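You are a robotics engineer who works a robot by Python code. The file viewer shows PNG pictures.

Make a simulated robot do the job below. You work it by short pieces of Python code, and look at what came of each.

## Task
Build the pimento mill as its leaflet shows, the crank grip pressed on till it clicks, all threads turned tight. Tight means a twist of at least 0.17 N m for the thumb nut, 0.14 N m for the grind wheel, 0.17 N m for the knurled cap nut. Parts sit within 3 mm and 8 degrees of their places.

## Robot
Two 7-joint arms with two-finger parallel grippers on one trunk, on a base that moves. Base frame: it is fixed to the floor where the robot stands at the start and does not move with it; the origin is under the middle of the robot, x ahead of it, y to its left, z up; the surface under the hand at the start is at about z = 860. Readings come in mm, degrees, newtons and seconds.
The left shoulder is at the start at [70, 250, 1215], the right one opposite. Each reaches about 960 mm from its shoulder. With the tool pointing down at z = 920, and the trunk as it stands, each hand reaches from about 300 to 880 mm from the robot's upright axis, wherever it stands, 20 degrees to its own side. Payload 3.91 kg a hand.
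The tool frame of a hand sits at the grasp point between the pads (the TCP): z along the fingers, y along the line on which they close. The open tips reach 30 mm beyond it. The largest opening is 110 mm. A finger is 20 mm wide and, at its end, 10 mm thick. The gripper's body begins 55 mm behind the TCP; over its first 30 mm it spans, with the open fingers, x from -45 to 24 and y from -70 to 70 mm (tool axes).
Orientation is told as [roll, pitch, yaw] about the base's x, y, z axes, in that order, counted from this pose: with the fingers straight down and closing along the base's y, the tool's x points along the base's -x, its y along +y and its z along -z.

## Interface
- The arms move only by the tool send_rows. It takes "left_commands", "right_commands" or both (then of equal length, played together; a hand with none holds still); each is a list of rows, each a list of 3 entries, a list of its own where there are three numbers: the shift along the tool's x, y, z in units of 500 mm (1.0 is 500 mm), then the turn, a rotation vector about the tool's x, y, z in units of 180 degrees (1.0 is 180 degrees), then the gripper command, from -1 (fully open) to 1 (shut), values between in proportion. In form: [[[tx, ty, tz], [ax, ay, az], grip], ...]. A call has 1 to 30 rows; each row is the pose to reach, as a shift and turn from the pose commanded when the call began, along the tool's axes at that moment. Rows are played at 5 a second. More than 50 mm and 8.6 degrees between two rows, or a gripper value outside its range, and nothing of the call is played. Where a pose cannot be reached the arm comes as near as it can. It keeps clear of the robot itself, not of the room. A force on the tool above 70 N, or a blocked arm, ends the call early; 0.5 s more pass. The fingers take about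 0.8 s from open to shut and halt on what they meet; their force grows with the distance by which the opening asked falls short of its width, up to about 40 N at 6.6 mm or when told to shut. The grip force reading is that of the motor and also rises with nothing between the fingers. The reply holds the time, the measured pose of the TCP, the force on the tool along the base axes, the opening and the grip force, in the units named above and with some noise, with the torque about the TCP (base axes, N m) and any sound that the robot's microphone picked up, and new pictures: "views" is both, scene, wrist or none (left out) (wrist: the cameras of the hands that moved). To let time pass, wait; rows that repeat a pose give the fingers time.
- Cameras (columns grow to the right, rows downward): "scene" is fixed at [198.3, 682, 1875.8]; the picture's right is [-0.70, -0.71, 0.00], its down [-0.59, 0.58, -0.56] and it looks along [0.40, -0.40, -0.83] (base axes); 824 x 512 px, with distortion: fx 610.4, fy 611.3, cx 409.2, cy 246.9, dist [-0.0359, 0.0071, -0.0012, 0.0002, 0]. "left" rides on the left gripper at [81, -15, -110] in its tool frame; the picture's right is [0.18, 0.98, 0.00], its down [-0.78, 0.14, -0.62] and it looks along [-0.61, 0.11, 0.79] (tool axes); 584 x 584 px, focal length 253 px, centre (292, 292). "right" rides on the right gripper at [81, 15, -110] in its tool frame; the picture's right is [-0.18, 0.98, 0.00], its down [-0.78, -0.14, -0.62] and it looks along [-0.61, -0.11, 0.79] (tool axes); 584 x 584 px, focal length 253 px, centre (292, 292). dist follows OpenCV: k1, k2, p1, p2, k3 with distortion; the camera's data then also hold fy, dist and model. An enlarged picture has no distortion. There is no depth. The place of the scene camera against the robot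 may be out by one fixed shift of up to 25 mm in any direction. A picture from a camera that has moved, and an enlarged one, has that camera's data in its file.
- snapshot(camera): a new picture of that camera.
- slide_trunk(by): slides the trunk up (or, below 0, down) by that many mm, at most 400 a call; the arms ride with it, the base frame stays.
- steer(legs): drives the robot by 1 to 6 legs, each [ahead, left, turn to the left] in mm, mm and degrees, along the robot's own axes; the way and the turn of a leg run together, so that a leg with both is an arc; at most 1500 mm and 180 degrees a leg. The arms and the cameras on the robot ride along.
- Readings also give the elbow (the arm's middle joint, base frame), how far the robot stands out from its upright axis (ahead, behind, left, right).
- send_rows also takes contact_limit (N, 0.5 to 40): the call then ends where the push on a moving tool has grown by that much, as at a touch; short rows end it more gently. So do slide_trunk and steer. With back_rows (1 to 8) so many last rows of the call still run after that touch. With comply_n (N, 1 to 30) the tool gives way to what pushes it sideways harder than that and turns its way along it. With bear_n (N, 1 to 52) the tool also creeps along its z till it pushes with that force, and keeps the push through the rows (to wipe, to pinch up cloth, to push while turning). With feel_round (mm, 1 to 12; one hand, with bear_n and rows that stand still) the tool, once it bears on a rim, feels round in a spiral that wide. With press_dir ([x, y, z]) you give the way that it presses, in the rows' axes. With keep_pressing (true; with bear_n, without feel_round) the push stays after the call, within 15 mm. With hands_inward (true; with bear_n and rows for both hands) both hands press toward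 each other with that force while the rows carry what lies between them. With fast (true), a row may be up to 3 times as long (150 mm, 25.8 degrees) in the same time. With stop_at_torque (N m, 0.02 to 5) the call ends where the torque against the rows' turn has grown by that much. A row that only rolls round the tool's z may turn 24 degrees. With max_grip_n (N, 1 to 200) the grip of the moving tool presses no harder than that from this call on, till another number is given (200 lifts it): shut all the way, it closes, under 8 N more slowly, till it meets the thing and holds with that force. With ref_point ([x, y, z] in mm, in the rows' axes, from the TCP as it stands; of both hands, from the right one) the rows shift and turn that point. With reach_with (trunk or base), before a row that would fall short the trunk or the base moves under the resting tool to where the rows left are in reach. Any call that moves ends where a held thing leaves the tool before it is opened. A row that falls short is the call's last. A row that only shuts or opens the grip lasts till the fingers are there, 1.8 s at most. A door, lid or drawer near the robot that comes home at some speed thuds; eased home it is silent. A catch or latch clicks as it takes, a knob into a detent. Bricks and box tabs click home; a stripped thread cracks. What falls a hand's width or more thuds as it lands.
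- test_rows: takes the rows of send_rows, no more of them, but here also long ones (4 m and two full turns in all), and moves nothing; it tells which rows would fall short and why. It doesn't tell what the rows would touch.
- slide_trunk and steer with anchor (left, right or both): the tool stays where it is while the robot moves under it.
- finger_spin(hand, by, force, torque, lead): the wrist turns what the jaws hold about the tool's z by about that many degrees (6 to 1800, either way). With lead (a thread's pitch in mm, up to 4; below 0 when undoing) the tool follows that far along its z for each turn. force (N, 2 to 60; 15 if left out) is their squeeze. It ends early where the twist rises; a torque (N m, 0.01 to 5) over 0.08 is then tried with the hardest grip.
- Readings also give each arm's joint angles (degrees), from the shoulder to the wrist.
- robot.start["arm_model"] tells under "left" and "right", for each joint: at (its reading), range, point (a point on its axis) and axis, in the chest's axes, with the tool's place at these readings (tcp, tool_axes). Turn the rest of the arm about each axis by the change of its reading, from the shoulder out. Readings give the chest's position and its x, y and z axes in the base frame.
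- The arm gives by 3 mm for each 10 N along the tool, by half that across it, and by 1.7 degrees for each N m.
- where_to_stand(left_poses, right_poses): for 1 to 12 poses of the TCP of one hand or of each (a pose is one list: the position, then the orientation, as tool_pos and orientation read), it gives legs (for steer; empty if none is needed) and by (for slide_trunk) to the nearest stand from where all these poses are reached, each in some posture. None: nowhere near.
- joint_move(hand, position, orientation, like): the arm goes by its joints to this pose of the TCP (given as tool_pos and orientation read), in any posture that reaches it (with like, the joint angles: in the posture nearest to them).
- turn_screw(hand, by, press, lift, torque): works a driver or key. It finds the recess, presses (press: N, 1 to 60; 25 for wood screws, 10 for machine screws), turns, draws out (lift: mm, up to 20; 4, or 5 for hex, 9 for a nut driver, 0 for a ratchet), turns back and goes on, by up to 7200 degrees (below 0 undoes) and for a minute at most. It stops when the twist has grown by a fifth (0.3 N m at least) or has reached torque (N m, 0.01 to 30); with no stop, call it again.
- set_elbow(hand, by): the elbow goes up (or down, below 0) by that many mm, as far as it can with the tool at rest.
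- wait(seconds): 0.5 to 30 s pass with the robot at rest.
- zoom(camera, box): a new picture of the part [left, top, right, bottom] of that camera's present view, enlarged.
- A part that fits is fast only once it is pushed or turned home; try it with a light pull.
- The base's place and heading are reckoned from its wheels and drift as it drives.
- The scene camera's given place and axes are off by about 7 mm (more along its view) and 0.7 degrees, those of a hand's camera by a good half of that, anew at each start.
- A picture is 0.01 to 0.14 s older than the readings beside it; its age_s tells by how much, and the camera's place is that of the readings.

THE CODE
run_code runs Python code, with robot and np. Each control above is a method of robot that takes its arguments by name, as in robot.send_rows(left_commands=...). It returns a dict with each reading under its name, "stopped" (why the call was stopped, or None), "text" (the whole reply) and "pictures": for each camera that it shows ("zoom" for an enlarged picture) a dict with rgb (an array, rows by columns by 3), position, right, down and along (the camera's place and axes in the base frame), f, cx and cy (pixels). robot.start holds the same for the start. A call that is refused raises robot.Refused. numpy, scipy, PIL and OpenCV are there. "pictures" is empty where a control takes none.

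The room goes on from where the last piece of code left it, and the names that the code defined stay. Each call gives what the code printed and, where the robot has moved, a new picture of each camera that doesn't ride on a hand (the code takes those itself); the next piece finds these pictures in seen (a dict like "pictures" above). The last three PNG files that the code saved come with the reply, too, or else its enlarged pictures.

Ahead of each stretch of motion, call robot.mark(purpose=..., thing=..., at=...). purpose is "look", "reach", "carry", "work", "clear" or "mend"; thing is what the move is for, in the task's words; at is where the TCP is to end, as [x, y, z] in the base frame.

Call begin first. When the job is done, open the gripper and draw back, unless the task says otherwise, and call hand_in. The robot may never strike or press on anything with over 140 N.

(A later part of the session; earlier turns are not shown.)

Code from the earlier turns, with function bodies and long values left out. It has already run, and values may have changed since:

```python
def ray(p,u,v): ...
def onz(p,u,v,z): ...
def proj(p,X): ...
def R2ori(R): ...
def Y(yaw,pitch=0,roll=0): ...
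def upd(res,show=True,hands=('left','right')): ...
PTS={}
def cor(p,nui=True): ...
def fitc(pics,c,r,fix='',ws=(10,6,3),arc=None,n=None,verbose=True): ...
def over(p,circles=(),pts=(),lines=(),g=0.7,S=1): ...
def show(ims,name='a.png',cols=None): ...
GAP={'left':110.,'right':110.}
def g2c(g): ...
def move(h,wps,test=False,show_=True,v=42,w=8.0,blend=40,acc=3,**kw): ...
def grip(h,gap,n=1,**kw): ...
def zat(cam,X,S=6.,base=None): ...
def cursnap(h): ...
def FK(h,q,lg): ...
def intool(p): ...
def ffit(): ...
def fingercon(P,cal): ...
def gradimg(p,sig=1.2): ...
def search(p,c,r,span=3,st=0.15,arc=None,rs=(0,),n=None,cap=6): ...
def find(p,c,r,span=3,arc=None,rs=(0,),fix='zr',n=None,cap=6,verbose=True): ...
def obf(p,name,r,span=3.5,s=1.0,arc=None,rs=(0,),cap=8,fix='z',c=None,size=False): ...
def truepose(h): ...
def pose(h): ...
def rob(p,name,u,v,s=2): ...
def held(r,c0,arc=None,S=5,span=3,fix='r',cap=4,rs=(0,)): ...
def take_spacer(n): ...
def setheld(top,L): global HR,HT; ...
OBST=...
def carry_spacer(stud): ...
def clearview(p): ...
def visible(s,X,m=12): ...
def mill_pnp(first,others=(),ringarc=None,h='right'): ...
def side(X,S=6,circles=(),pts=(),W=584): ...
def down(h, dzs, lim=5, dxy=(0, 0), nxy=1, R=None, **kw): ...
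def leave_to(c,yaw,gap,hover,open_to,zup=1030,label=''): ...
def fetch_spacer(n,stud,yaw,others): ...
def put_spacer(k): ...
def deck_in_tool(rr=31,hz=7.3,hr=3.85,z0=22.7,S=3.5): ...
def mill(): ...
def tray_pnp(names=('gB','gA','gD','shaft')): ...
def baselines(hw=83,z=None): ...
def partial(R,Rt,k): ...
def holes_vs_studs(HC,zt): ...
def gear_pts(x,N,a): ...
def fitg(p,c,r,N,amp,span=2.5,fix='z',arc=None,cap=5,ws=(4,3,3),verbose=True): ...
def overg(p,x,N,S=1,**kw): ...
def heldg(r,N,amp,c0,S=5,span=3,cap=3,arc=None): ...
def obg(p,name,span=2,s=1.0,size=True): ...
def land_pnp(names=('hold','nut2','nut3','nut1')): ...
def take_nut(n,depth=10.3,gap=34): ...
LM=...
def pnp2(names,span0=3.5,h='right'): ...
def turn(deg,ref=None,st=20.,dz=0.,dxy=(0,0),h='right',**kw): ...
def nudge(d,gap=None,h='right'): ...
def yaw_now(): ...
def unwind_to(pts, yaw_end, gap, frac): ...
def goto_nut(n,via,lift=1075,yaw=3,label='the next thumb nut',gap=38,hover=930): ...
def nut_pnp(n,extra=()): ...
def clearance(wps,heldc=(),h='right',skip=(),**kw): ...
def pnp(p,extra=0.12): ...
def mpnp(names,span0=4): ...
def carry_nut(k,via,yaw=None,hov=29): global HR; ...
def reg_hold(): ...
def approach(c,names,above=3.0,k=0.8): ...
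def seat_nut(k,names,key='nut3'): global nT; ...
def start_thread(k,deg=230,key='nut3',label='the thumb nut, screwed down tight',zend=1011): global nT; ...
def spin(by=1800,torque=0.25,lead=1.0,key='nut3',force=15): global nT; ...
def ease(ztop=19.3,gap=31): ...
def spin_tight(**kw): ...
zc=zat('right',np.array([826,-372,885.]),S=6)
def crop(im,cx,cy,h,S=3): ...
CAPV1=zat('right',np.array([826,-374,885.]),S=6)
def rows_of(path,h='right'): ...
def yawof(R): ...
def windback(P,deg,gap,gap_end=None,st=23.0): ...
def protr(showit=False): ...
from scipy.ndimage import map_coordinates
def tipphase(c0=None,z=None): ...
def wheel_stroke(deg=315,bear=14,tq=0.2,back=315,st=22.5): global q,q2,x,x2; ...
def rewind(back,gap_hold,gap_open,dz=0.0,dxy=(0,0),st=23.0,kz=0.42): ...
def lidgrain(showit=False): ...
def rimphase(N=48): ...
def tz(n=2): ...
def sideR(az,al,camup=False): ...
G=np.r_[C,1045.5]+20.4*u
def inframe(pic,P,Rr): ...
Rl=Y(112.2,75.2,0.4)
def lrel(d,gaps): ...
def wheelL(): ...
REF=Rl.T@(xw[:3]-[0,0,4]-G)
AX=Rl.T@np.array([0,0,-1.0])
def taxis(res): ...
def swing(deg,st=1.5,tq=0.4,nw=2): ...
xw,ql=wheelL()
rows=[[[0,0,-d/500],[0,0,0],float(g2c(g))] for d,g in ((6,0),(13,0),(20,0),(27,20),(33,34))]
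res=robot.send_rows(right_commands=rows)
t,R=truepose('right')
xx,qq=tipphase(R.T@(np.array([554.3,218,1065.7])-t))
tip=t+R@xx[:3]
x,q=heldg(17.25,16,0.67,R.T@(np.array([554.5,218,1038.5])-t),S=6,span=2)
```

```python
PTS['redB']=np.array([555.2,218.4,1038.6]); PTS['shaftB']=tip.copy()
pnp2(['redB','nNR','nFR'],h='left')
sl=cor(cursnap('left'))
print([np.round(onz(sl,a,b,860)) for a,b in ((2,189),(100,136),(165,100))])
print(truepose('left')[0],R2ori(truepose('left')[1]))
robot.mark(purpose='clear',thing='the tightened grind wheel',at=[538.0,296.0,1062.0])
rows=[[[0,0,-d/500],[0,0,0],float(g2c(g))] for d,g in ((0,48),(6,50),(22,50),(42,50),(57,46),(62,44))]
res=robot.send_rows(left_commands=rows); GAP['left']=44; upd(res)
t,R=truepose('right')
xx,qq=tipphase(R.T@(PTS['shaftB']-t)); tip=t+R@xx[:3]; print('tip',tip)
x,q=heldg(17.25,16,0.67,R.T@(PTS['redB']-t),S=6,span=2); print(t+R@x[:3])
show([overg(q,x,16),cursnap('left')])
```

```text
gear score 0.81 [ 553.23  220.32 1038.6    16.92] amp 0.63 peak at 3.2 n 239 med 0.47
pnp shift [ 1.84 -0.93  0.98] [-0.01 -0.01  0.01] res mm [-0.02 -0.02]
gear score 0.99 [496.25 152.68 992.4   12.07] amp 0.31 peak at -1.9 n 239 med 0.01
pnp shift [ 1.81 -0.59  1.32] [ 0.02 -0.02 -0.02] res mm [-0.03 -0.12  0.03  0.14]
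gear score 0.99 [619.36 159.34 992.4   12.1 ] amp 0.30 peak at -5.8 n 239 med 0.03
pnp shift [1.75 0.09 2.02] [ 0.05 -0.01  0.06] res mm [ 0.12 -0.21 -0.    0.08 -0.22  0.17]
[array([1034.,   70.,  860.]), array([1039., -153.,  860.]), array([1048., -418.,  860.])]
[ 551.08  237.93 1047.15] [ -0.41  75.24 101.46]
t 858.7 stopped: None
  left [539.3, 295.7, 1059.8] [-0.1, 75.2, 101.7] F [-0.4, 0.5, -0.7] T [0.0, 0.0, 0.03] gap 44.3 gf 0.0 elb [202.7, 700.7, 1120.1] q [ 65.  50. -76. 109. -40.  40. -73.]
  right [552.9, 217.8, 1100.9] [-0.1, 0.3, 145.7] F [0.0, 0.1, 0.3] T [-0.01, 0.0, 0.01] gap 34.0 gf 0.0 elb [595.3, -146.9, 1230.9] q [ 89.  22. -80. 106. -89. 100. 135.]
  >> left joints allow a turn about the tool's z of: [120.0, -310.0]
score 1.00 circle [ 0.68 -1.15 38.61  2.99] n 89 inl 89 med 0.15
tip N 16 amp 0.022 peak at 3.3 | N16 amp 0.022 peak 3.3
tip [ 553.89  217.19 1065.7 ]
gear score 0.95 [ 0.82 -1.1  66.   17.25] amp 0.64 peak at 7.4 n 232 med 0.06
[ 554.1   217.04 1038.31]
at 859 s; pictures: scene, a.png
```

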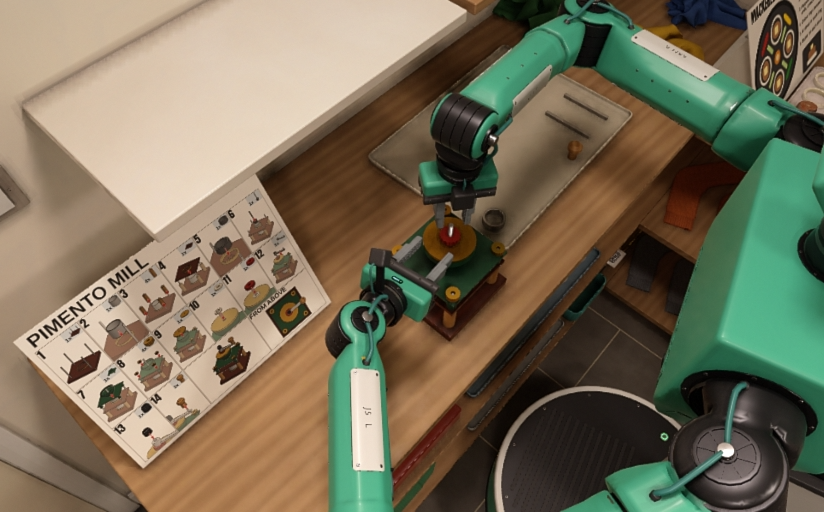

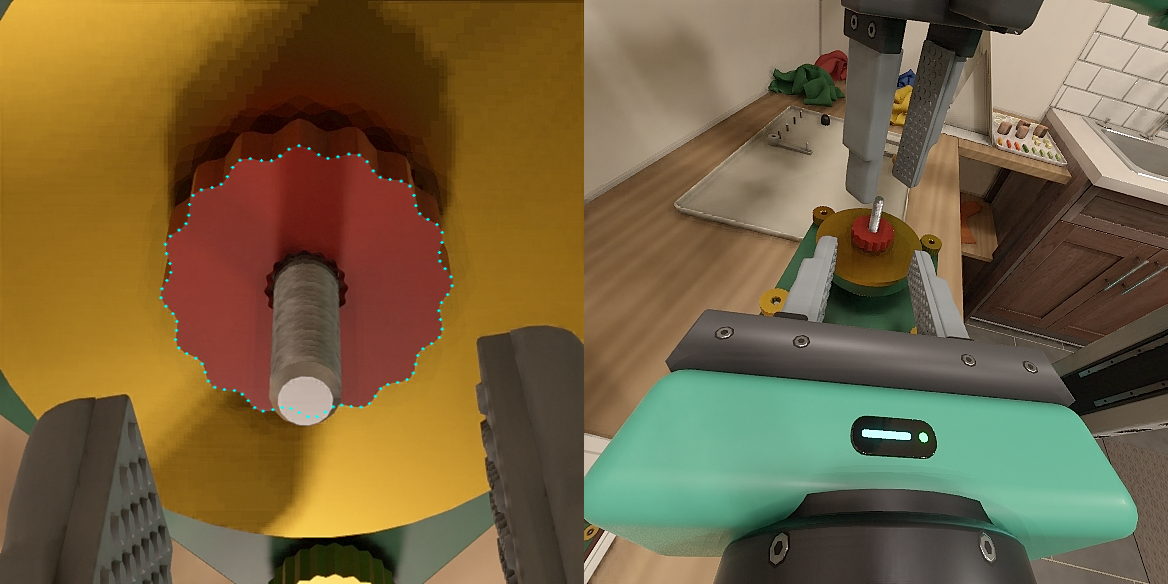

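```python
mpnp(['nFL','nFR','nNR'])
t,R=truepose('right')
xx,qq=tipphase(R.T@(PTS['shaftB']-t)); PTS['shaftB']=t+R@xx[:3]
x,q=heldg(17.25,16,0.67,R.T@(PTS['redB']-t),S=6,span=2); PTS['redB']=t+R@x[:3]
print(PTS['shaftB'],PTS['redB'])
W=PTS['hub']; Rt=Y(183,0,0)
wps=[(t+[8,-14,6],Y(147,0,0),34),
     (np.array([610,90,1092.]),Y(160,0,0),34),
     (np.array([662,-10,1020.]),Y(172,0,0),34),
     (np.array([770,-110,990.]),Y(180,0,0),33),
     (np.array([W[0],W[1],932.]),Rt,33)]
print(clearance(wps,blend=25))
robot.mark(purpose='reach',thing='the crank, by its hub',at=[float(W[0]),float(W[1]),901.5])
res=move('right',wps,blend=25)
t,R=truepose('right'); print(t,R2ori(R))
x,q=held(12,R.T@(W-t),S=6,span=4,fix='r')
print(t+R@x[:3])
show([cursnap('right'),over(q,[x]),zat('right',(PTS['hub']+PTS['pin'])/2-[0,0,10],S=2.5)])
```

```text
gear score 1.00 [611.87 282.36 992.4   12.13] amp 0.30 peak at 3.3 n 239 med 0.01
pnp shift [0.78 1.34 0.25] [ 0.01 -0.   -0.12] res mm [-0.01  0.01]
gear score 1.00 [619.2  159.98 992.4   12.17] amp 0.30 peak at -5.9 n 239 med 0.01
pnp shift [1.41 1.25 0.38] [ 0.01 -0.01  0.18] res mm [-0.    0.02 -0.01 -0.01]
gear score 0.98 [496.07 153.03 992.4   12.13] amp 0.30 peak at -1.7 n 239 med 0.02
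pnp shift [1.41 1.26 0.41] [ 0.01 -0.01  0.17] res mm [ 0.    0.01 -0.02 -0.01  0.    0.01]
score 1.00 circle [ 0.45 -1.19 39.02  3.  ] n 89 inl 89 med 0.12
tip N 16 amp 0.020 peak at 3.2 | N16 amp 0.020 peak 3.2
gear score 0.95 [ 0.8  -1.11 66.02 17.25] amp 0.65 peak at 7.4 n 232 med 0.04
[ 554.98  218.45 1065.7 ] [ 555.34  218.16 1038.7 ]
clear: {'shaftB': 15} shelf []
14.873317490446125
t 862.9 stopped: None
  right [871.9, -190.3, 930.5] [-0.1, -0.5, -177.1] F [-1.1, -0.2, 0.0] T [0.0, 0.0, 0.02] gap 34.0 gf 0.0 elb [532.6, -338.4, 1171.3] q [ 75.  50. -81.  60. -97.  84.  24.]
  >> right joints allow a turn about the tool's z of: [150.0, -190.0]
[ 872.89 -190.23  932.32] [  -0.06   -0.49 -177.04]
score 0.92 circle [ 1.4   0.51 48.85 12.  ] n 89 inl 88 med 0.15
[ 873.89 -190.64  883.46]
at 863 s; pictures: scene, a.png
```

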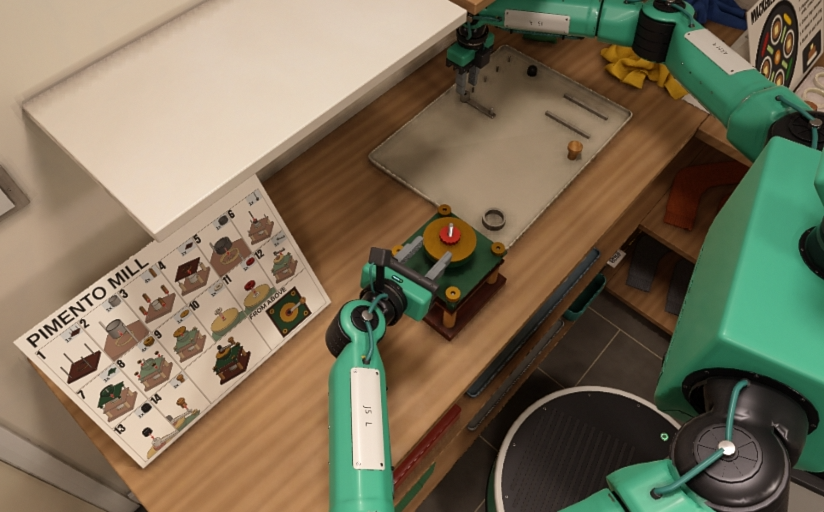

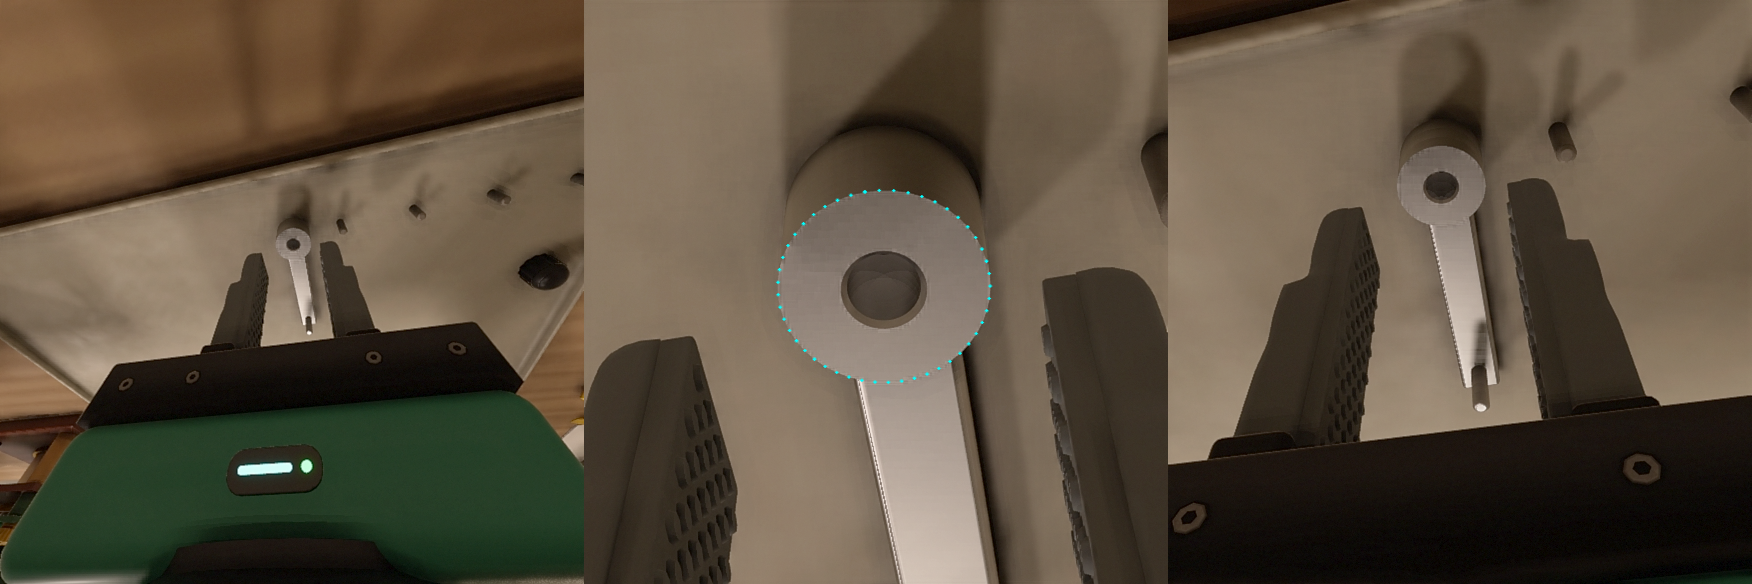

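```python
from scipy.optimize import least_squares
def edgepts(qq,c,r,nrm=(0,0,1),w=0.35,N=180,ch=None):
    g=qq['rgb'].astype(float).mean(2) if ch is None else qq['rgb'].astype(float)@np.array(ch)
    nrm=np.array(nrm,float); nrm/=np.linalg.norm(nrm); e1=np.cross([0,1,0],nrm); e1/=np.linalg.norm(e1); e2=np.cross(nrm,e1)
    out=[]; rr=np.linspace(r-w,r+w,29)
    for a in np.linspace(0,2*np.pi,N,endpoint=False):
        d=np.cos(a)*e1+np.sin(a)*e2; uv=proj(qq,np.array(c)+rr[:,None]*d)
        v=map_coordinates(g,[uv[:,1],uv[:,0]],order=1,mode='nearest'); gd=np.abs(np.gradient(v))
        if abs(v[:4].mean()-v[-4:].mean())<8: continue
        wt=gd**2; out.append((uv*wt[:,None]).sum(0)/wt.sum())
    return np.array(out)
def fittilt(qq,c,r,w=0.35,ch=None,it=2):
    xx=np.r_[c[:3],0,0]
    for k in range(it):
        E=edgepts(qq,xx[:3],r,(xx[3],xx[4],1),w,ch=ch)
        o=np.array(qq['position']); D=np.array([np.array(qq['along'])+(a-qq['cx'])/qq['f']*np.array(qq['right'])+(b-qq['cy'])/qq['f']*np.array(qq['down']) for a,b in E])
        def f(p):
            n=np.array([p[3],p[4],1.]); s=((p[:3]-o)@n)/(D@n); X=o+s[:,None]*D
            return np.linalg.norm(X-p[:3],axis=1)-r
        s=least_squares(f,xx,loss='cauchy',f_scale=0.03); xx=s.x
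    print('tilt fit',np.round(xx[:3],2),'tilt deg',np.round(np.degrees(xx[3:]),2),'n',len(E),'med %.3f'%np.median(abs(s.fun)))
    return xx
print(ray(q,292,292), proj(q,np.array([ray(q,292,292)[0]+100*np.array(ray(q,292,292)[1])])))
xt=fittilt(q,x,12)
zp=zat('right',PTS['pin'],S=6); qp=intool(zp)
xp=find(qp,R.T@(PTS['pin']-t),1.6,span=3,fix='z')
print('pin world',t+R@xp[:3])
A=over(q,[x,np.r_[x[:3]+[0,0,16],12],np.r_[x[:3]+[0,0,18],12]],g=0.6)
zs=zat('scene',(PTS['hub']+PTS['pin'])/2-[0,0,10],S=6)
zl=side((PTS['hub']+PTS['pin'])/2-[0,0,10],S=6)
show([A,over(qp,[xp]),crop(zl,292,292,146,2)])
```

```text
(array([  80.51,   13.77, -106.21]), array([-0.45, -0.08,  0.89])) [[292. 292.]]
tilt fit [ 1.35  0.47 49.03] tilt deg [ 0.14 -0.12] n 161 med 0.020
score 1.00 circle [-78.98   0.25  41.62   1.53] n 89 inl 89 med 0.22
pin world [ 793.67 -194.53  891.38]
at 863 s; pictures: a.png
```

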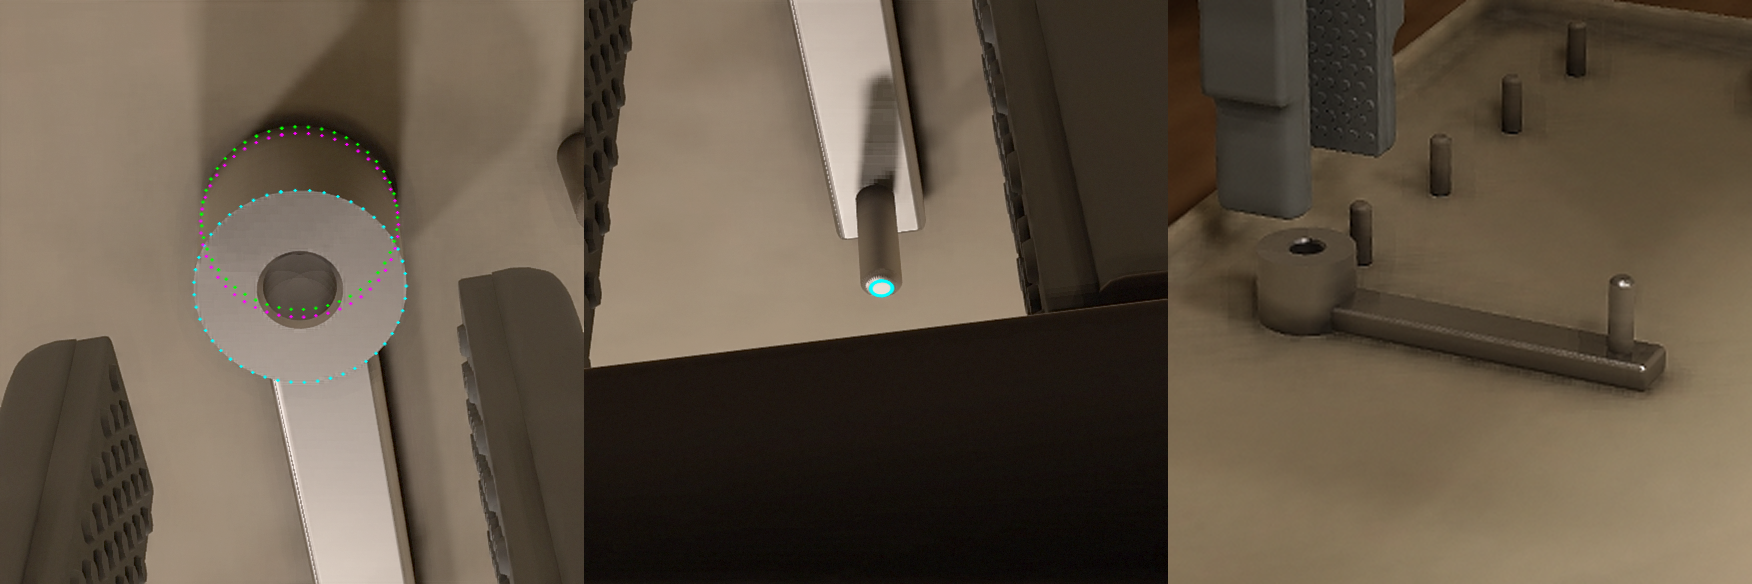

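```python
p,R=pose('right')
d=R@(np.array(xt[:3])-[0,0,17.5])
res=move('right',[(p+d,Rt,32)],v=14,acc=6,blend=0,contact_limit=6)
x,q=held(12,[0,0,17.5],S=6,span=3,fix='r')
if np.hypot(x[0],x[1])>1.0 or abs(x[2]-17.5)>1.5:
    nudge([0.8*x[0],0.8*x[1],0.8*(x[2]-17.5)],gap=30)
res=grip('right',15)
x,q=held(12,[0,0,17.5],S=6,span=3,fix='r')
xt=fittilt(q,x,12)
show([over(q,[x]),cursnap('right')])
```

```text
t 864.9 stopped: None
  right [872.6, -190.6, 897.9] [0.0, 0.4, -177.0] F [-0.1, -0.2, -0.4] T [0.01, 0.02, -0.01] gap 32.8 gf 0.0 elb [530.4, -335.5, 1156.5] q [ 72.  50. -81.  59. -98.  80.  24.]
  >> right joints allow a turn about the tool's z of: [150.0, -190.0]
score 0.92 circle [ 0.76 -0.01 16.27 12.  ] n 87 inl 85 med 0.17
t 865.5 stopped: None
  right [872.5, -190.8, 897.8] [0.0, 0.4, -177.1] F [-0.1, -0.3, 0.5] T [-0.02, 0.01, 0.01] gap 23.1 gf 33.2 elb [530.4, -335.5, 1156.5] q [ 72.  50. -81.  59. -98.  80.  23.]
  >> right joints allow a turn about the tool's z of: [150.0, -190.0]
score 0.84 circle [ 0.94  0.06 15.89 12.  ] n 88 inl 77 med 0.18
tilt fit [ 0.76 -0.01 16.27] tilt deg [-0.23 -0.18] n 146 med 0.014
at 865 s; pictures: scene, a.png
```

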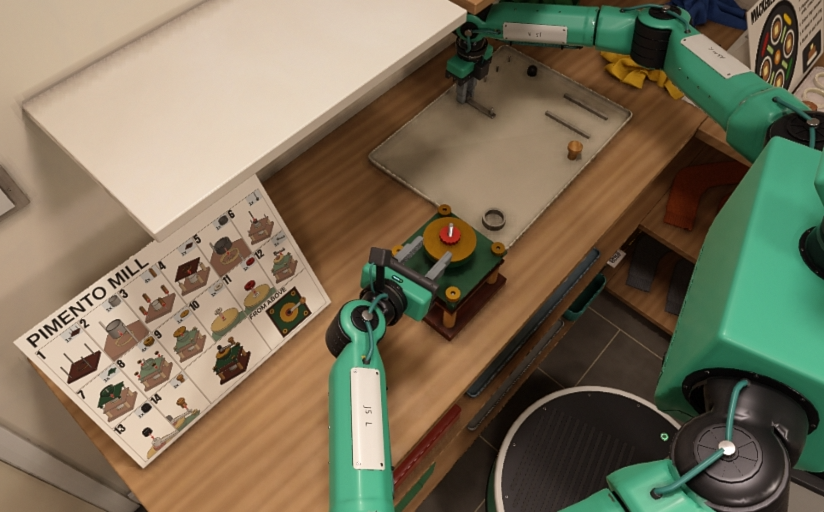

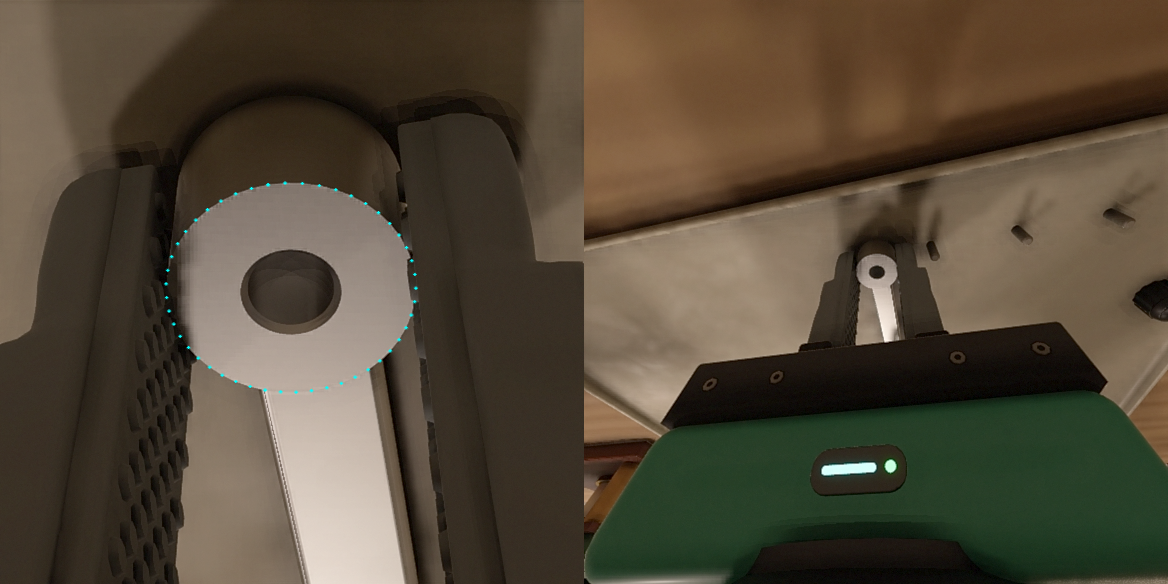

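```python
setheld(np.array([0.76,0.0,16.27]),18.0)
HT=np.array([0.70,-0.05,34.27])
p,R=pose('right'); S_=PTS['shaftB']
Re=Y(273.3,0,0)
end=np.array([S_[0],S_[1],S_[2]+24])-Re@HT
wps=[(p+[0,0,45],R,15),
     (np.array([770,-110,1000.]),Y(205,0,0),15),
     (np.array([658,-10,1022.]),Y(232,0,0),15),
     (np.array([605,95,1114.]),Y(258,0,0),15),
     (end,Re,15)]
print(clearance(wps,blend=35))
tt=move('right',wps,blend=35,v=42,test=True)['text']; assert 'every row' in tt
robot.mark(purpose='carry',thing='the crank, down the shaft onto the grind wheel',at=[float(S_[0]),float(S_[1]),1073.0])
res=move('right',wps,blend=35,v=42)
r=mpnp(['nFL','nNL','redB'])
t,R=truepose('right'); print(t,R2ori(R),'tip',t+R@HT)
x,q=held(12,[0.76,0,16.3],S=6,span=1.5,fix='r'); xt=fittilt(q,x,12)
show(r+[cursnap('right'),over(q,[x]),cursnap('left')],cols=3)
```

```text
held tip [ 0.66  0.01 34.27] [  -0.02    0.31 -177.05]
clear: {'shaftB': 27} shelf []
26.86096967280929
18 rows; every row is in reach
t 870.2 stopped: None
  right [557.1, 218.4, 1121.8] [-0.2, -0.2, -86.6] F [0.3, 0.2, 0.5] T [0.04, -0.02, 0.02] gap 23.1 gf 33.2 elb [595.3, -146.6, 1243.6] q [ 91.  22. -79. 104. -86. 101.   7.]
  >> right joints allow a turn about the tool's z of: [160.0, -170.0]
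gear score 1.00 [611.15 283.16 992.4   12.21] amp 0.31 peak at 3.4 n 239 med 0.02
pnp shift [1.69 0.66 0.09] [ 0.   -0.01  0.07] res mm [ 0.01 -0.  ]
gear score 0.46 [488.51 276.96 992.4   12.15] amp 0.27 peak at -1.3 n 162 med 1.00
pnp shift [ 1.89  0.58 -0.87] [ 0.   -0.01  0.08] res mm [-0.02 -0.    0.03 -0.01]
gear score 0.82 [ 555.37  218.65 1038.7    17.27] amp 0.66 peak at 3.3 n 204 med 0.03
pnp shift [ 1.89  0.49 -0.37] [ 0.02 -0.02  0.08] res mm [-0.14 -0.08  0.14 -0.13  0.02  0.22]
[ 557.67  218.01 1123.58] [ -0.17  -0.15 -86.42] tip [ 557.49  218.61 1089.31]
score 0.87 circle [ 0.75  0.02 16.17 12.  ] n 88 inl 72 med 0.2
tilt fit [ 1.    0.01 15.85] tilt deg [0.21 0.11] n 139 med 0.031
at 870 s; pictures: scene, a.png
```

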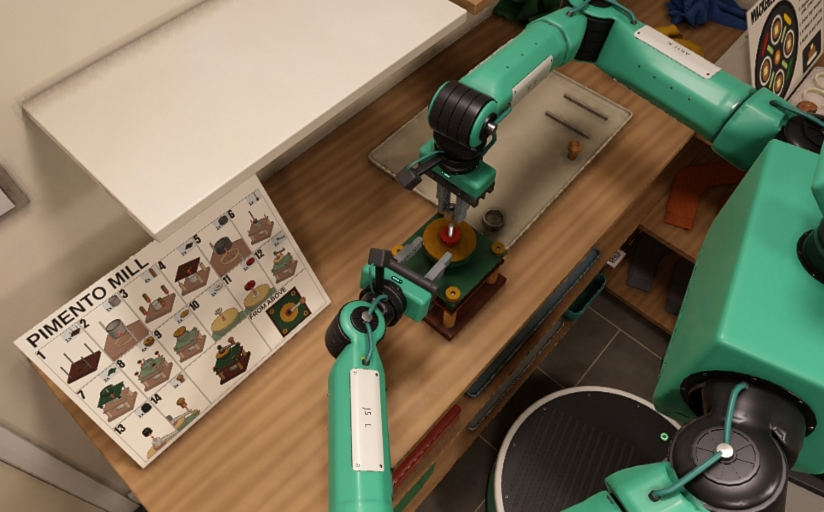

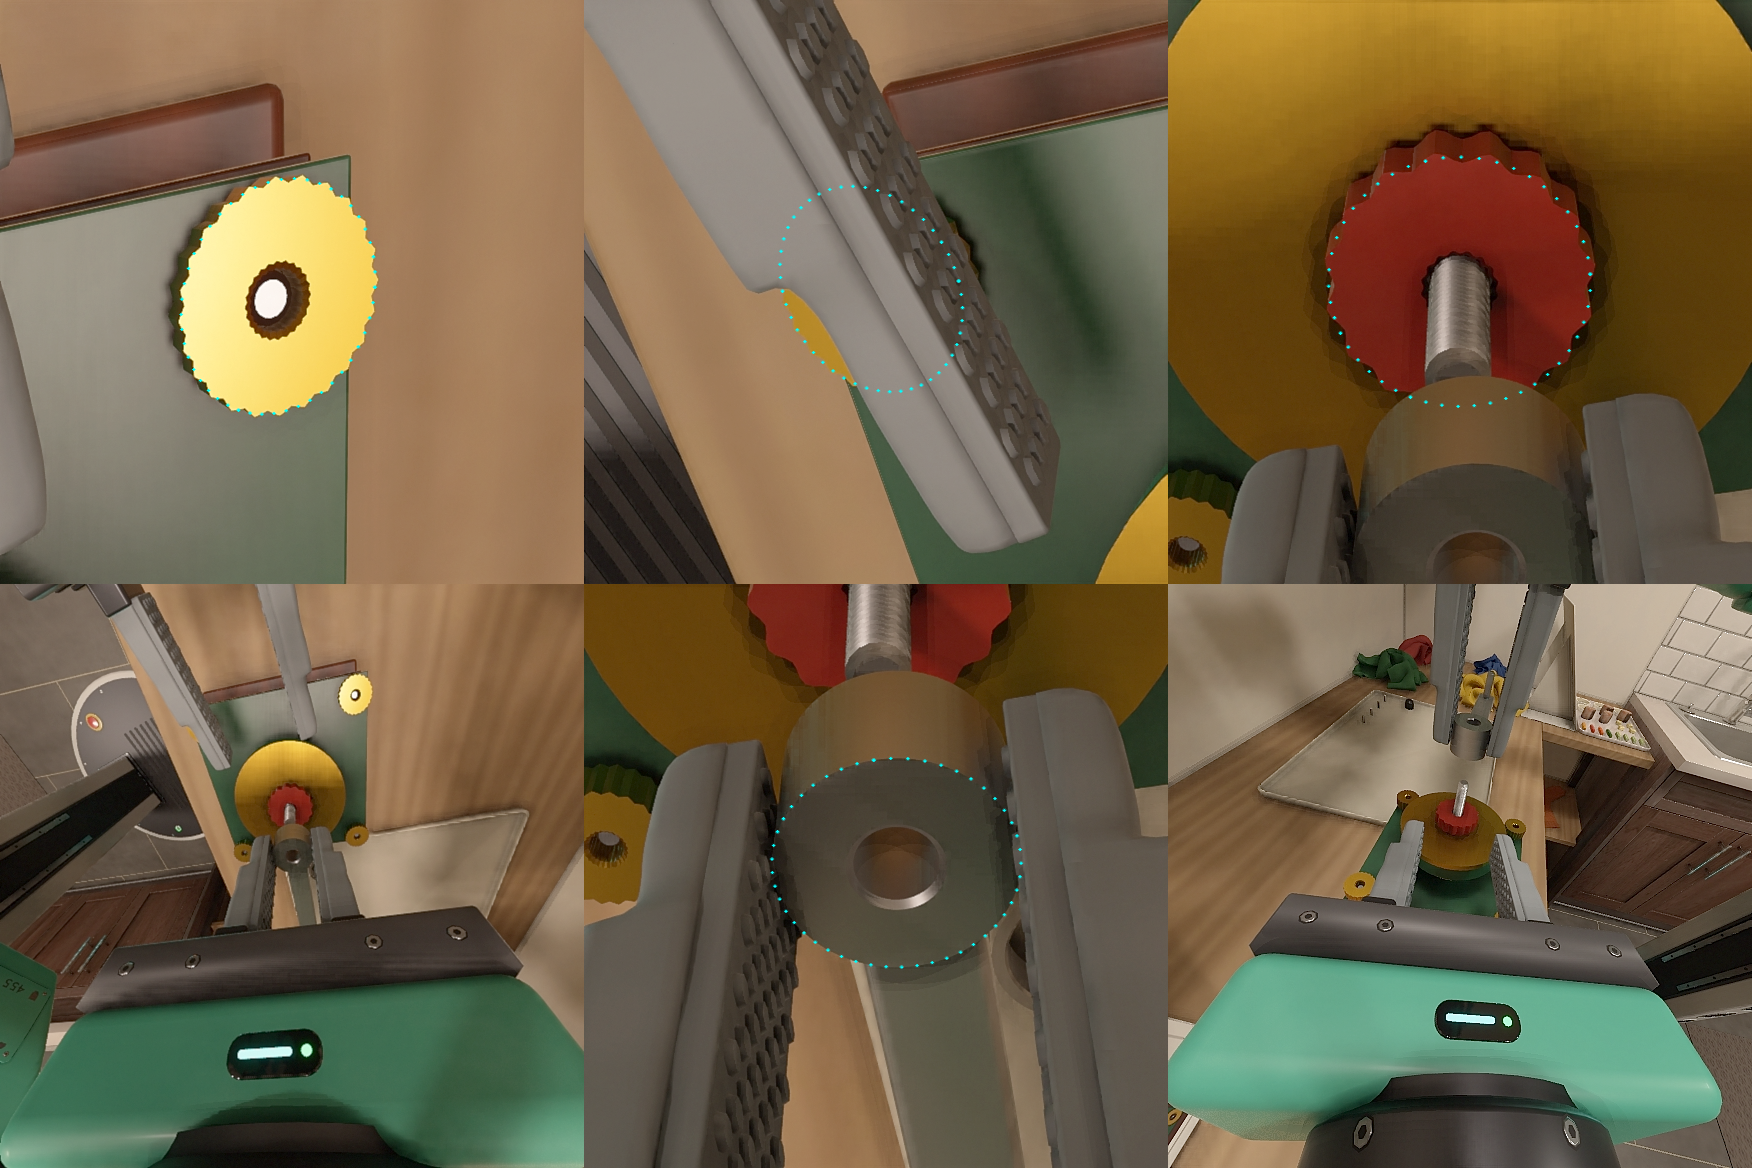

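```python
NM=['nFL','redB','nFR','nNR']
mpnp(NM)
t,R=truepose('right'); print(t,R2ori(R),'tip',t+R@HT)
zs=zat('right',S_,S=6); ov=over(cor(zs),[np.r_[S_,3.0]])
S_=(PTS['shaftB']*0.6+np.r_[PTS['redB'][:2],1065.7]*0.4)
e=approach(S_,NM,above=3.0)
t,R=truepose('right'); print(t,R2ori(R),'tip',t+R@HT,e)
show([ov,zat('left',S_,S=6),over(cor(zat('right',S_,S=6)),[np.r_[t+R@HT,12],np.r_[S_,4]])])
```

```text
gear score 1.00 [611.15 283.16 992.4   12.21] amp 0.31 peak at 3.4 n 239 med 0.04
pnp shift [1.69 0.66 0.09] [ 0.   -0.01  0.07] res mm [ 0.01 -0.  ]
gear score 0.81 [ 555.09  218.31 1038.7    17.35] amp 0.65 peak at 3.3 n 207 med 0.03
pnp shift [ 1.68  0.51 -0.  ] [ 0.   -0.01  0.25] res mm [-0.   -0.01  0.01  0.  ]
gear score 0.99 [620.17 159.73 992.4   12.17] amp 0.29 peak at -5.4 n 239 med 0.02
pnp shift [ 1.78  0.42 -0.18] [0.03 0.01 0.18] res mm [ 0.02 -0.04  0.06  0.09 -0.11 -0.08]
gear score 0.77 [495.81 152.57 992.4   12.15] amp 0.29 peak at -1.6 n 202 med 0.05
pnp shift [ 1.76  0.32 -0.46] [ 0.05 -0.02  0.14] res mm [-0.02 -0.07  0.03  0.2  -0.06  0.02  0.05 -0.2 ]
[ 557.64  217.89 1123.45] [ -0.16  -0.12 -86.36] tip [ 557.45  218.51 1089.18]
t 871.2 stopped: None
  right [555.1, 217.0, 1099.7] [-0.2, -0.3, -86.6] F [0.6, 0.2, -0.5] T [0.02, -0.03, -0.01] gap 23.1 gf 33.2 elb [595.5, -146.7, 1230.7] q [ 90.  22. -80. 105. -88.  99.   7.]
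  >> right joints allow a turn about the tool's z of: [160.0, -170.0]
gear score 1.00 [611.72 282.8  992.4   12.1 ] amp 0.30 peak at 3.4 n 239 med 0.02
pnp shift [1.13 1.   0.06] [ 0.   -0.01  0.08] res mm [ 0.01 -0.  ]
gear score 0.65 [ 555.63  219.07 1038.7    17.15] amp 0.64 peak at 3.3 n 201 med 0.48
pnp shift [0.7  0.94 1.68] [ 0.01 -0.01  0.26] res mm [ 0.02 -0.04 -0.02  0.05]
gear score 0.99 [620.14 159.89 992.4   12.16] amp 0.29 peak at -5.4 n 239 med 0.03
pnp shift [0.8  0.92 1.63] [0.02 0.01 0.18] res mm [ 0.02 -0.08  0.05  0.1  -0.09 -0.02]
gear score 0.56 [495.91 152.63 992.4   12.16] amp 0.30 peak at -1.5 n 137 med 0.13
pnp shift [0.8  0.86 1.44] [ 0.03 -0.01  0.14] res mm [-0.02 -0.1   0.04  0.19 -0.03  0.05  0.01 -0.16]
to go [-0.14 -0.17 -2.91] [ -0.16  -0.14 -86.38]
[ 555.45  217.89 1102.88] [ -0.16  -0.14 -86.38] tip [ 555.27  218.5  1068.61] [-0.14 -0.17 -2.91]
at 871 s; pictures: scene, a.png
```

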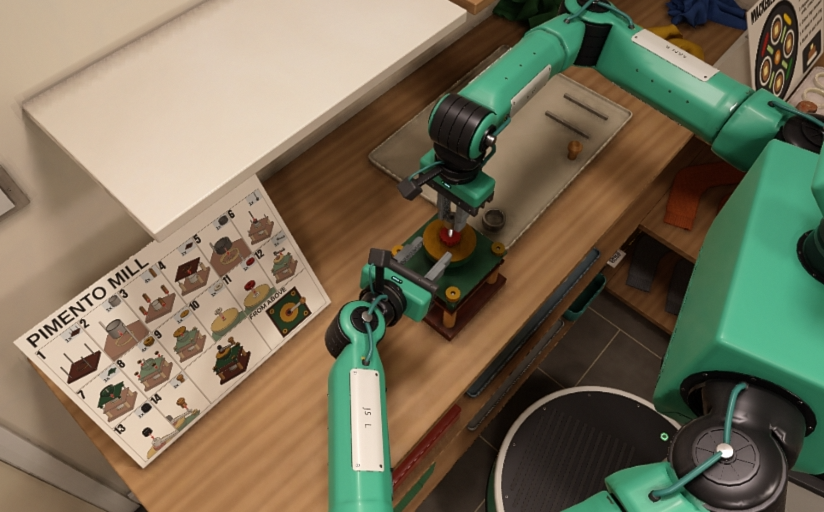

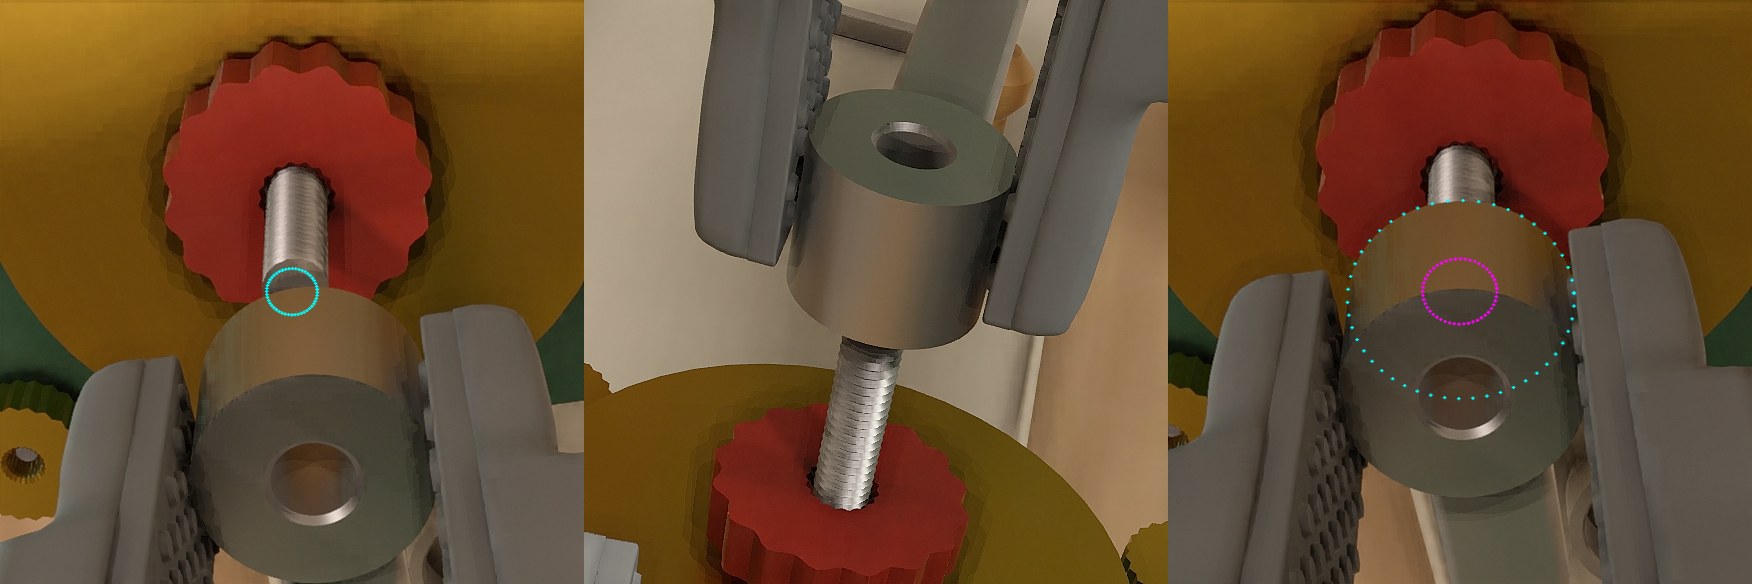

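```python
res=down('right',[(2,1),(7,1.7),(25,3),(32.5,1.1)],lim=4,dxy=(-0.1,-0.1),nxy=1)
mpnp(['nFL','nFR','nNR'])
t,R=truepose('right'); print(t,R2ori(R),'tip',t+R@HT)
x,q=held(12,[0.76,0,16.3],S=6,span=1.5,fix='r')
show([over(q,[x]),zat('left',np.array([555,218,1048.]),S=5)])
```

```text
t 875.6 stopped: stopped in row 18 (right hand): the force on the tool changed by as much as was asked; the commanded pose now lies on the row's line, as far along as the tool got
  right [553.7, 218.1, 1070.3] [-0.2, -0.2, -86.6] F [0.4, 0.3, -0.7] T [0.04, 0.01, -0.02] gap 23.1 gf 32.9 elb [597.0, -149.3, 1218.4] q [ 87.  22. -82. 106. -91.  97.   7.]
  >> right joints allow a turn about the tool's z of: [160.0, -170.0]
  >> stopped in row 18 (right hand): the force on the tool changed by as much as was asked; the commanded pose now lies on the row's line, as far along as the tool got
gear score 0.96 [611.02 282.43 992.4   12.19] amp 0.31 peak at 3.3 n 239 med 0.06
pnp shift [1.81 1.35 0.11] [ 0.01 -0.01  0.12] res mm [ 0.01 -0.  ]
gear score 0.99 [619.71 159.68 992.4   12.17] amp 0.29 peak at -5.6 n 239 med 0.01
pnp shift [ 1.87  1.25 -0.21] [ 0.01 -0.01  0.2 ] res mm [ 0.01  0.    0.   -0.01]
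gear score 0.46 [495.79 152.78 992.4   12.17] amp 0.31 peak at -1.6 n 112 med 0.03
pnp shift [ 1.91  1.21 -0.46] [ 0.01 -0.02  0.19] res mm [-0.02 -0.03 -0.01  0.09  0.06 -0.07]
[ 555.16  218.32 1072.68] [ -0.16  -0.2  -86.39] tip [ 554.98  218.89 1038.4 ]
score 0.84 circle [ 0.83  0.03 16.04 12.  ] n 87 inl 74 med 0.16
at 876 s; pictures: scene, a.png
```

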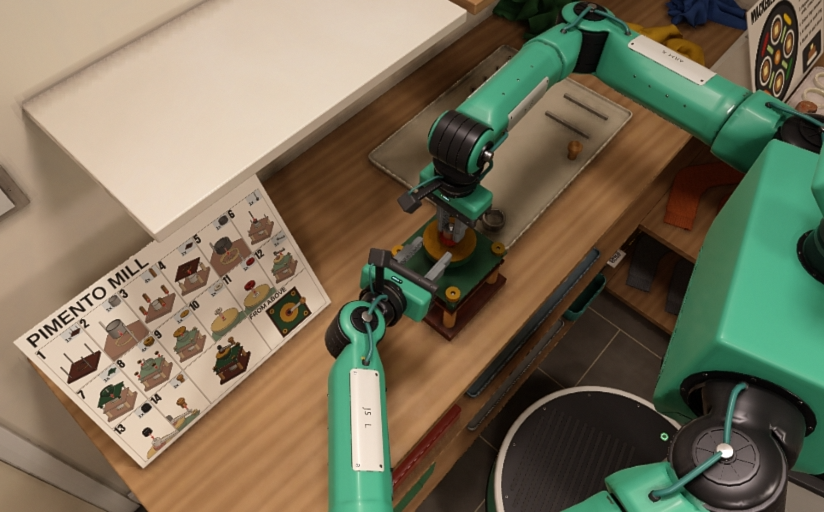

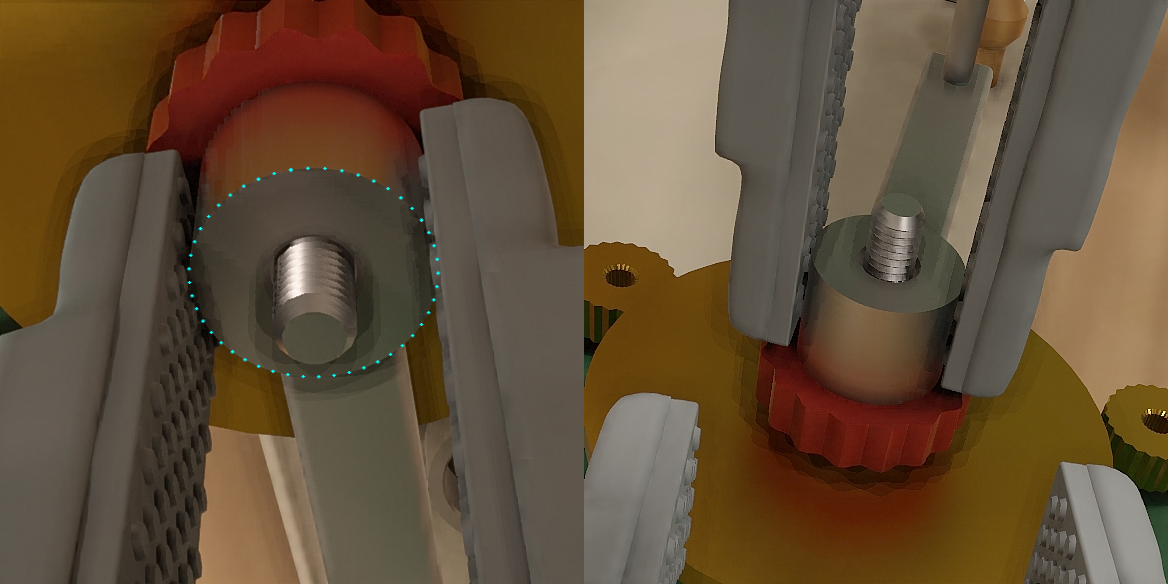

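```python
robot.mark(purpose='clear',thing='the crank',at=[555.0,218.0,1108.0])
res=grip('right',36)
mpnp(['nFL','nFR'])
t,R=truepose('right')
x,q=held(12,[0.76,0,16.3],S=6,span=2,fix='r'); xt=fittilt(q,x,12); print('hub top',t+R@xt[:3])
xx,qq=tipphase(R.T@(PTS['shaftB']-t)); print('tip',t+R@xx[:3])
PTS['shaftB']=t+R@xx[:3]; PTS['hubB']=t+R@xt[:3]; LM['hubB']=(12,6,5)
xw,qw=heldg(17.25,16,0.67,R.T@(PTS['redB']-t),S=5,span=2); print('wheel',t+R@xw[:3])
cv=cor(CAPV1)
xc=find(cv,np.array([823,-383,879.]),12,span=5,fix='z',rs=(-1,0,1))
show([over(q,[xt[:3].tolist()+[12]]),overg(qw,xw,16),over(cv,[xc],g=0.5)])
```

```text
t 876.1 stopped: None
  right [553.5, 216.9, 1070.1] [-0.2, -0.3, -86.6] F [-0.3, 1.0, 0.4] T [0.0, -0.02, -0.01] gap 36.1 gf 0.0 elb [597.0, -149.3, 1218.4] q [ 87.  22. -82. 106. -91.  97.   7.]
  >> right joints allow a turn about the tool's z of: [160.0, -170.0]
gear score 0.99 [612.75 282.61 992.4   12.16] amp 0.30 peak at 3.3 n 239 med 0.04
pnp shift [ 0.15  1.18 -0.02] [ 0.   -0.    0.08] res mm [ 0. -0.]
gear score 0.87 [619.67 160.06 992.4   12.11] amp 0.29 peak at -5.8 n 216 med 0.04
pnp shift [0.08 1.13 0.15] [ 0.   -0.    0.16] res mm [-0.   -0.01  0.    0.01]
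score 0.88 circle [-0.33  1.13 16.97 12.  ] n 86 inl 69 med 0.82
tilt fit [ 0.33  1.18 16.11] tilt deg [ 2.08 -0.13] n 122 med 0.015
hub top [ 555.22  218.26 1056.85]
score 0.87 circle [0.16 1.1  7.26 2.98] n 88 inl 81 med 0.18
tip N 11 amp 0.022 peak at -5.8 | N16 amp 0.008 peak -1.1
tip [ 555.17  218.12 1065.7 ]
gear score 0.69 [ 0.77  1.24 34.38 17.25] amp 0.66 peak at 0.2 n 201 med 0.50
wheel [ 555.22  218.61 1038.58]
score 0.89 circle [ 820.8  -379.8   879.     12.01] n 89 inl 64 med 0.53
at 876 s; pictures: scene, a.png
```

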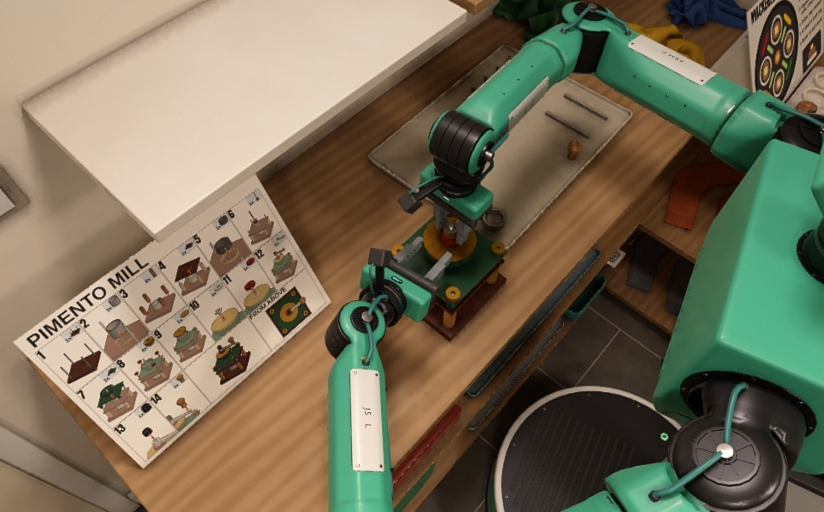

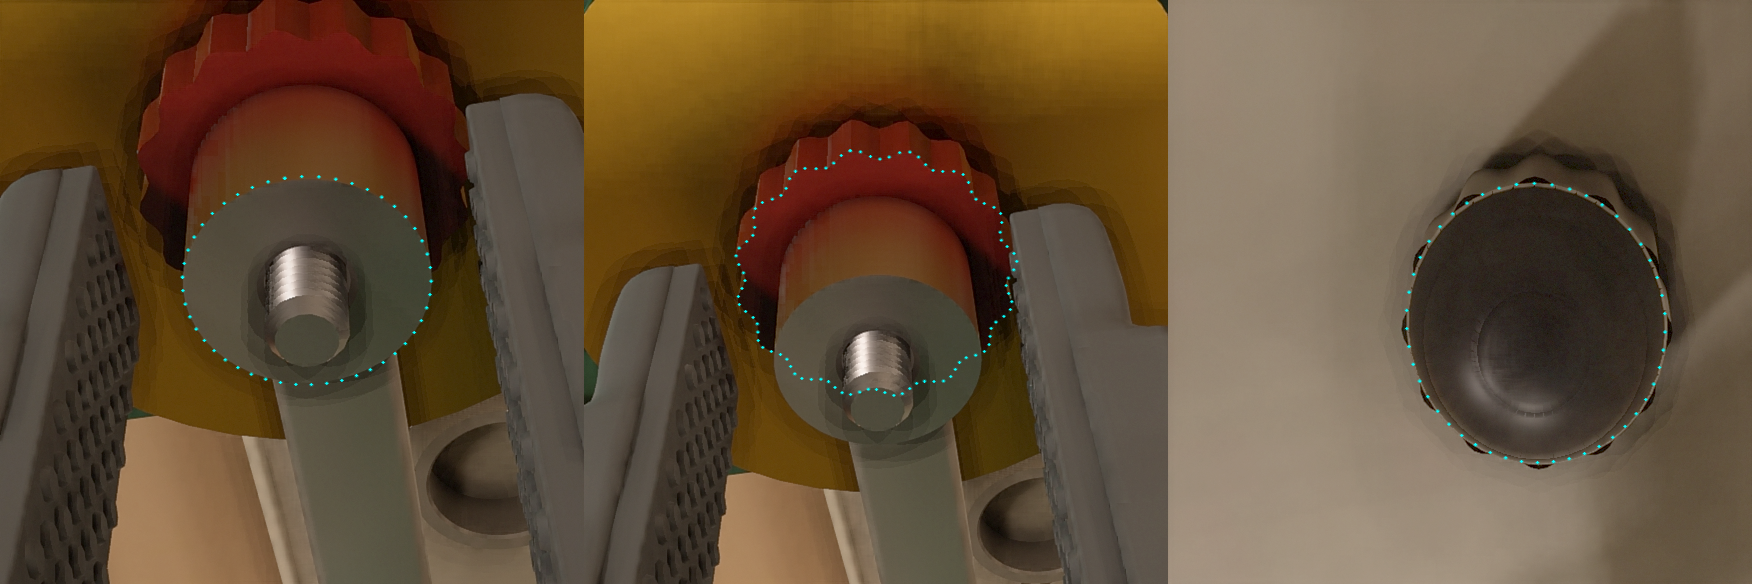

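```python
xc2=find(cor(zc),np.array([821,-380,879.]),12,span=5,fix='z',rs=(-1,0,1))
xc3=fitc([cv,cor(zc)],(xc[:3]+xc2[:3])/2,12,fix='',ws=(12,6,3))
OBST['pinB']=(559.8,138.2,6,1063); OBST['hubB']=(555,218,18,1057)
PTS['cap']=xc3[:3].copy()
p,R=pose('right'); W=PTS['cap']; Rc=Y(273,0,0)
wps=[(np.array([p[0],p[1],1114.]),R,36),
     (np.array([602,112,1110.]),Rc,36),
     (np.array([660,-10,1020.]),Rc,38),
     (np.array([745,-190,990.]),Rc,38),
     (np.array([W[0],W[1],934.]),Rc,38)]
print(W,clearance(wps,blend=20))
assert abs(W[0]-821)<5 and abs(W[1]+380)<5
tt=move('right',wps,blend=20,test=True)['text']; assert 'every row' in tt
robot.mark(purpose='reach',thing='the knurled cap nut',at=[float(W[0]),float(W[1]),899.0])
res=move('right',wps,blend=20)
t,R=truepose('right'); print(t,R2ori(R))
x,q=held(xc3[3],R.T@(W-t),S=6,span=3,fix='r')
print(t+R@x[:3])
show([cursnap('right'),over(q,[x],g=0.5),crop(side(W,S=6),292,292,73,4)])
```

```text
score 0.81 circle [ 820.6  -380.56  879.     11.98] n 89 inl 72 med 0.45
circle [ 820.85 -379.94  879.72   12.04] n 178 inl 115 med 0.42
clear: {'shaftB': 14, 'hopB': 20, 'pinB': 18, 'hubB': 0} shelf []
[ 820.85 -379.94  879.72] 0.0
20 rows; every row is in reach
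t 881.3 stopped: None
  right [816.8, -381.7, 929.2] [0.1, 0.2, -87.4] F [-0.4, 0.4, -0.3] T [0.02, -0.03, -0.03] gap 38.0 gf 0.1 elb [449.0, -435.9, 1186.9] q [ 73.  69. -82.  64. -92.  80. -81.]
  >> right joints allow a turn about the tool's z of: [250.0, -90.0]
[ 817.05 -381.24  932.09] [  0.18   0.33 -87.44]
score 0.95 circle [-0.15  2.77 52.75 12.04] n 89 inl 66 med 0.63
[ 819.97 -380.96  879.34]
at 881 s; pictures: scene, a.png
```

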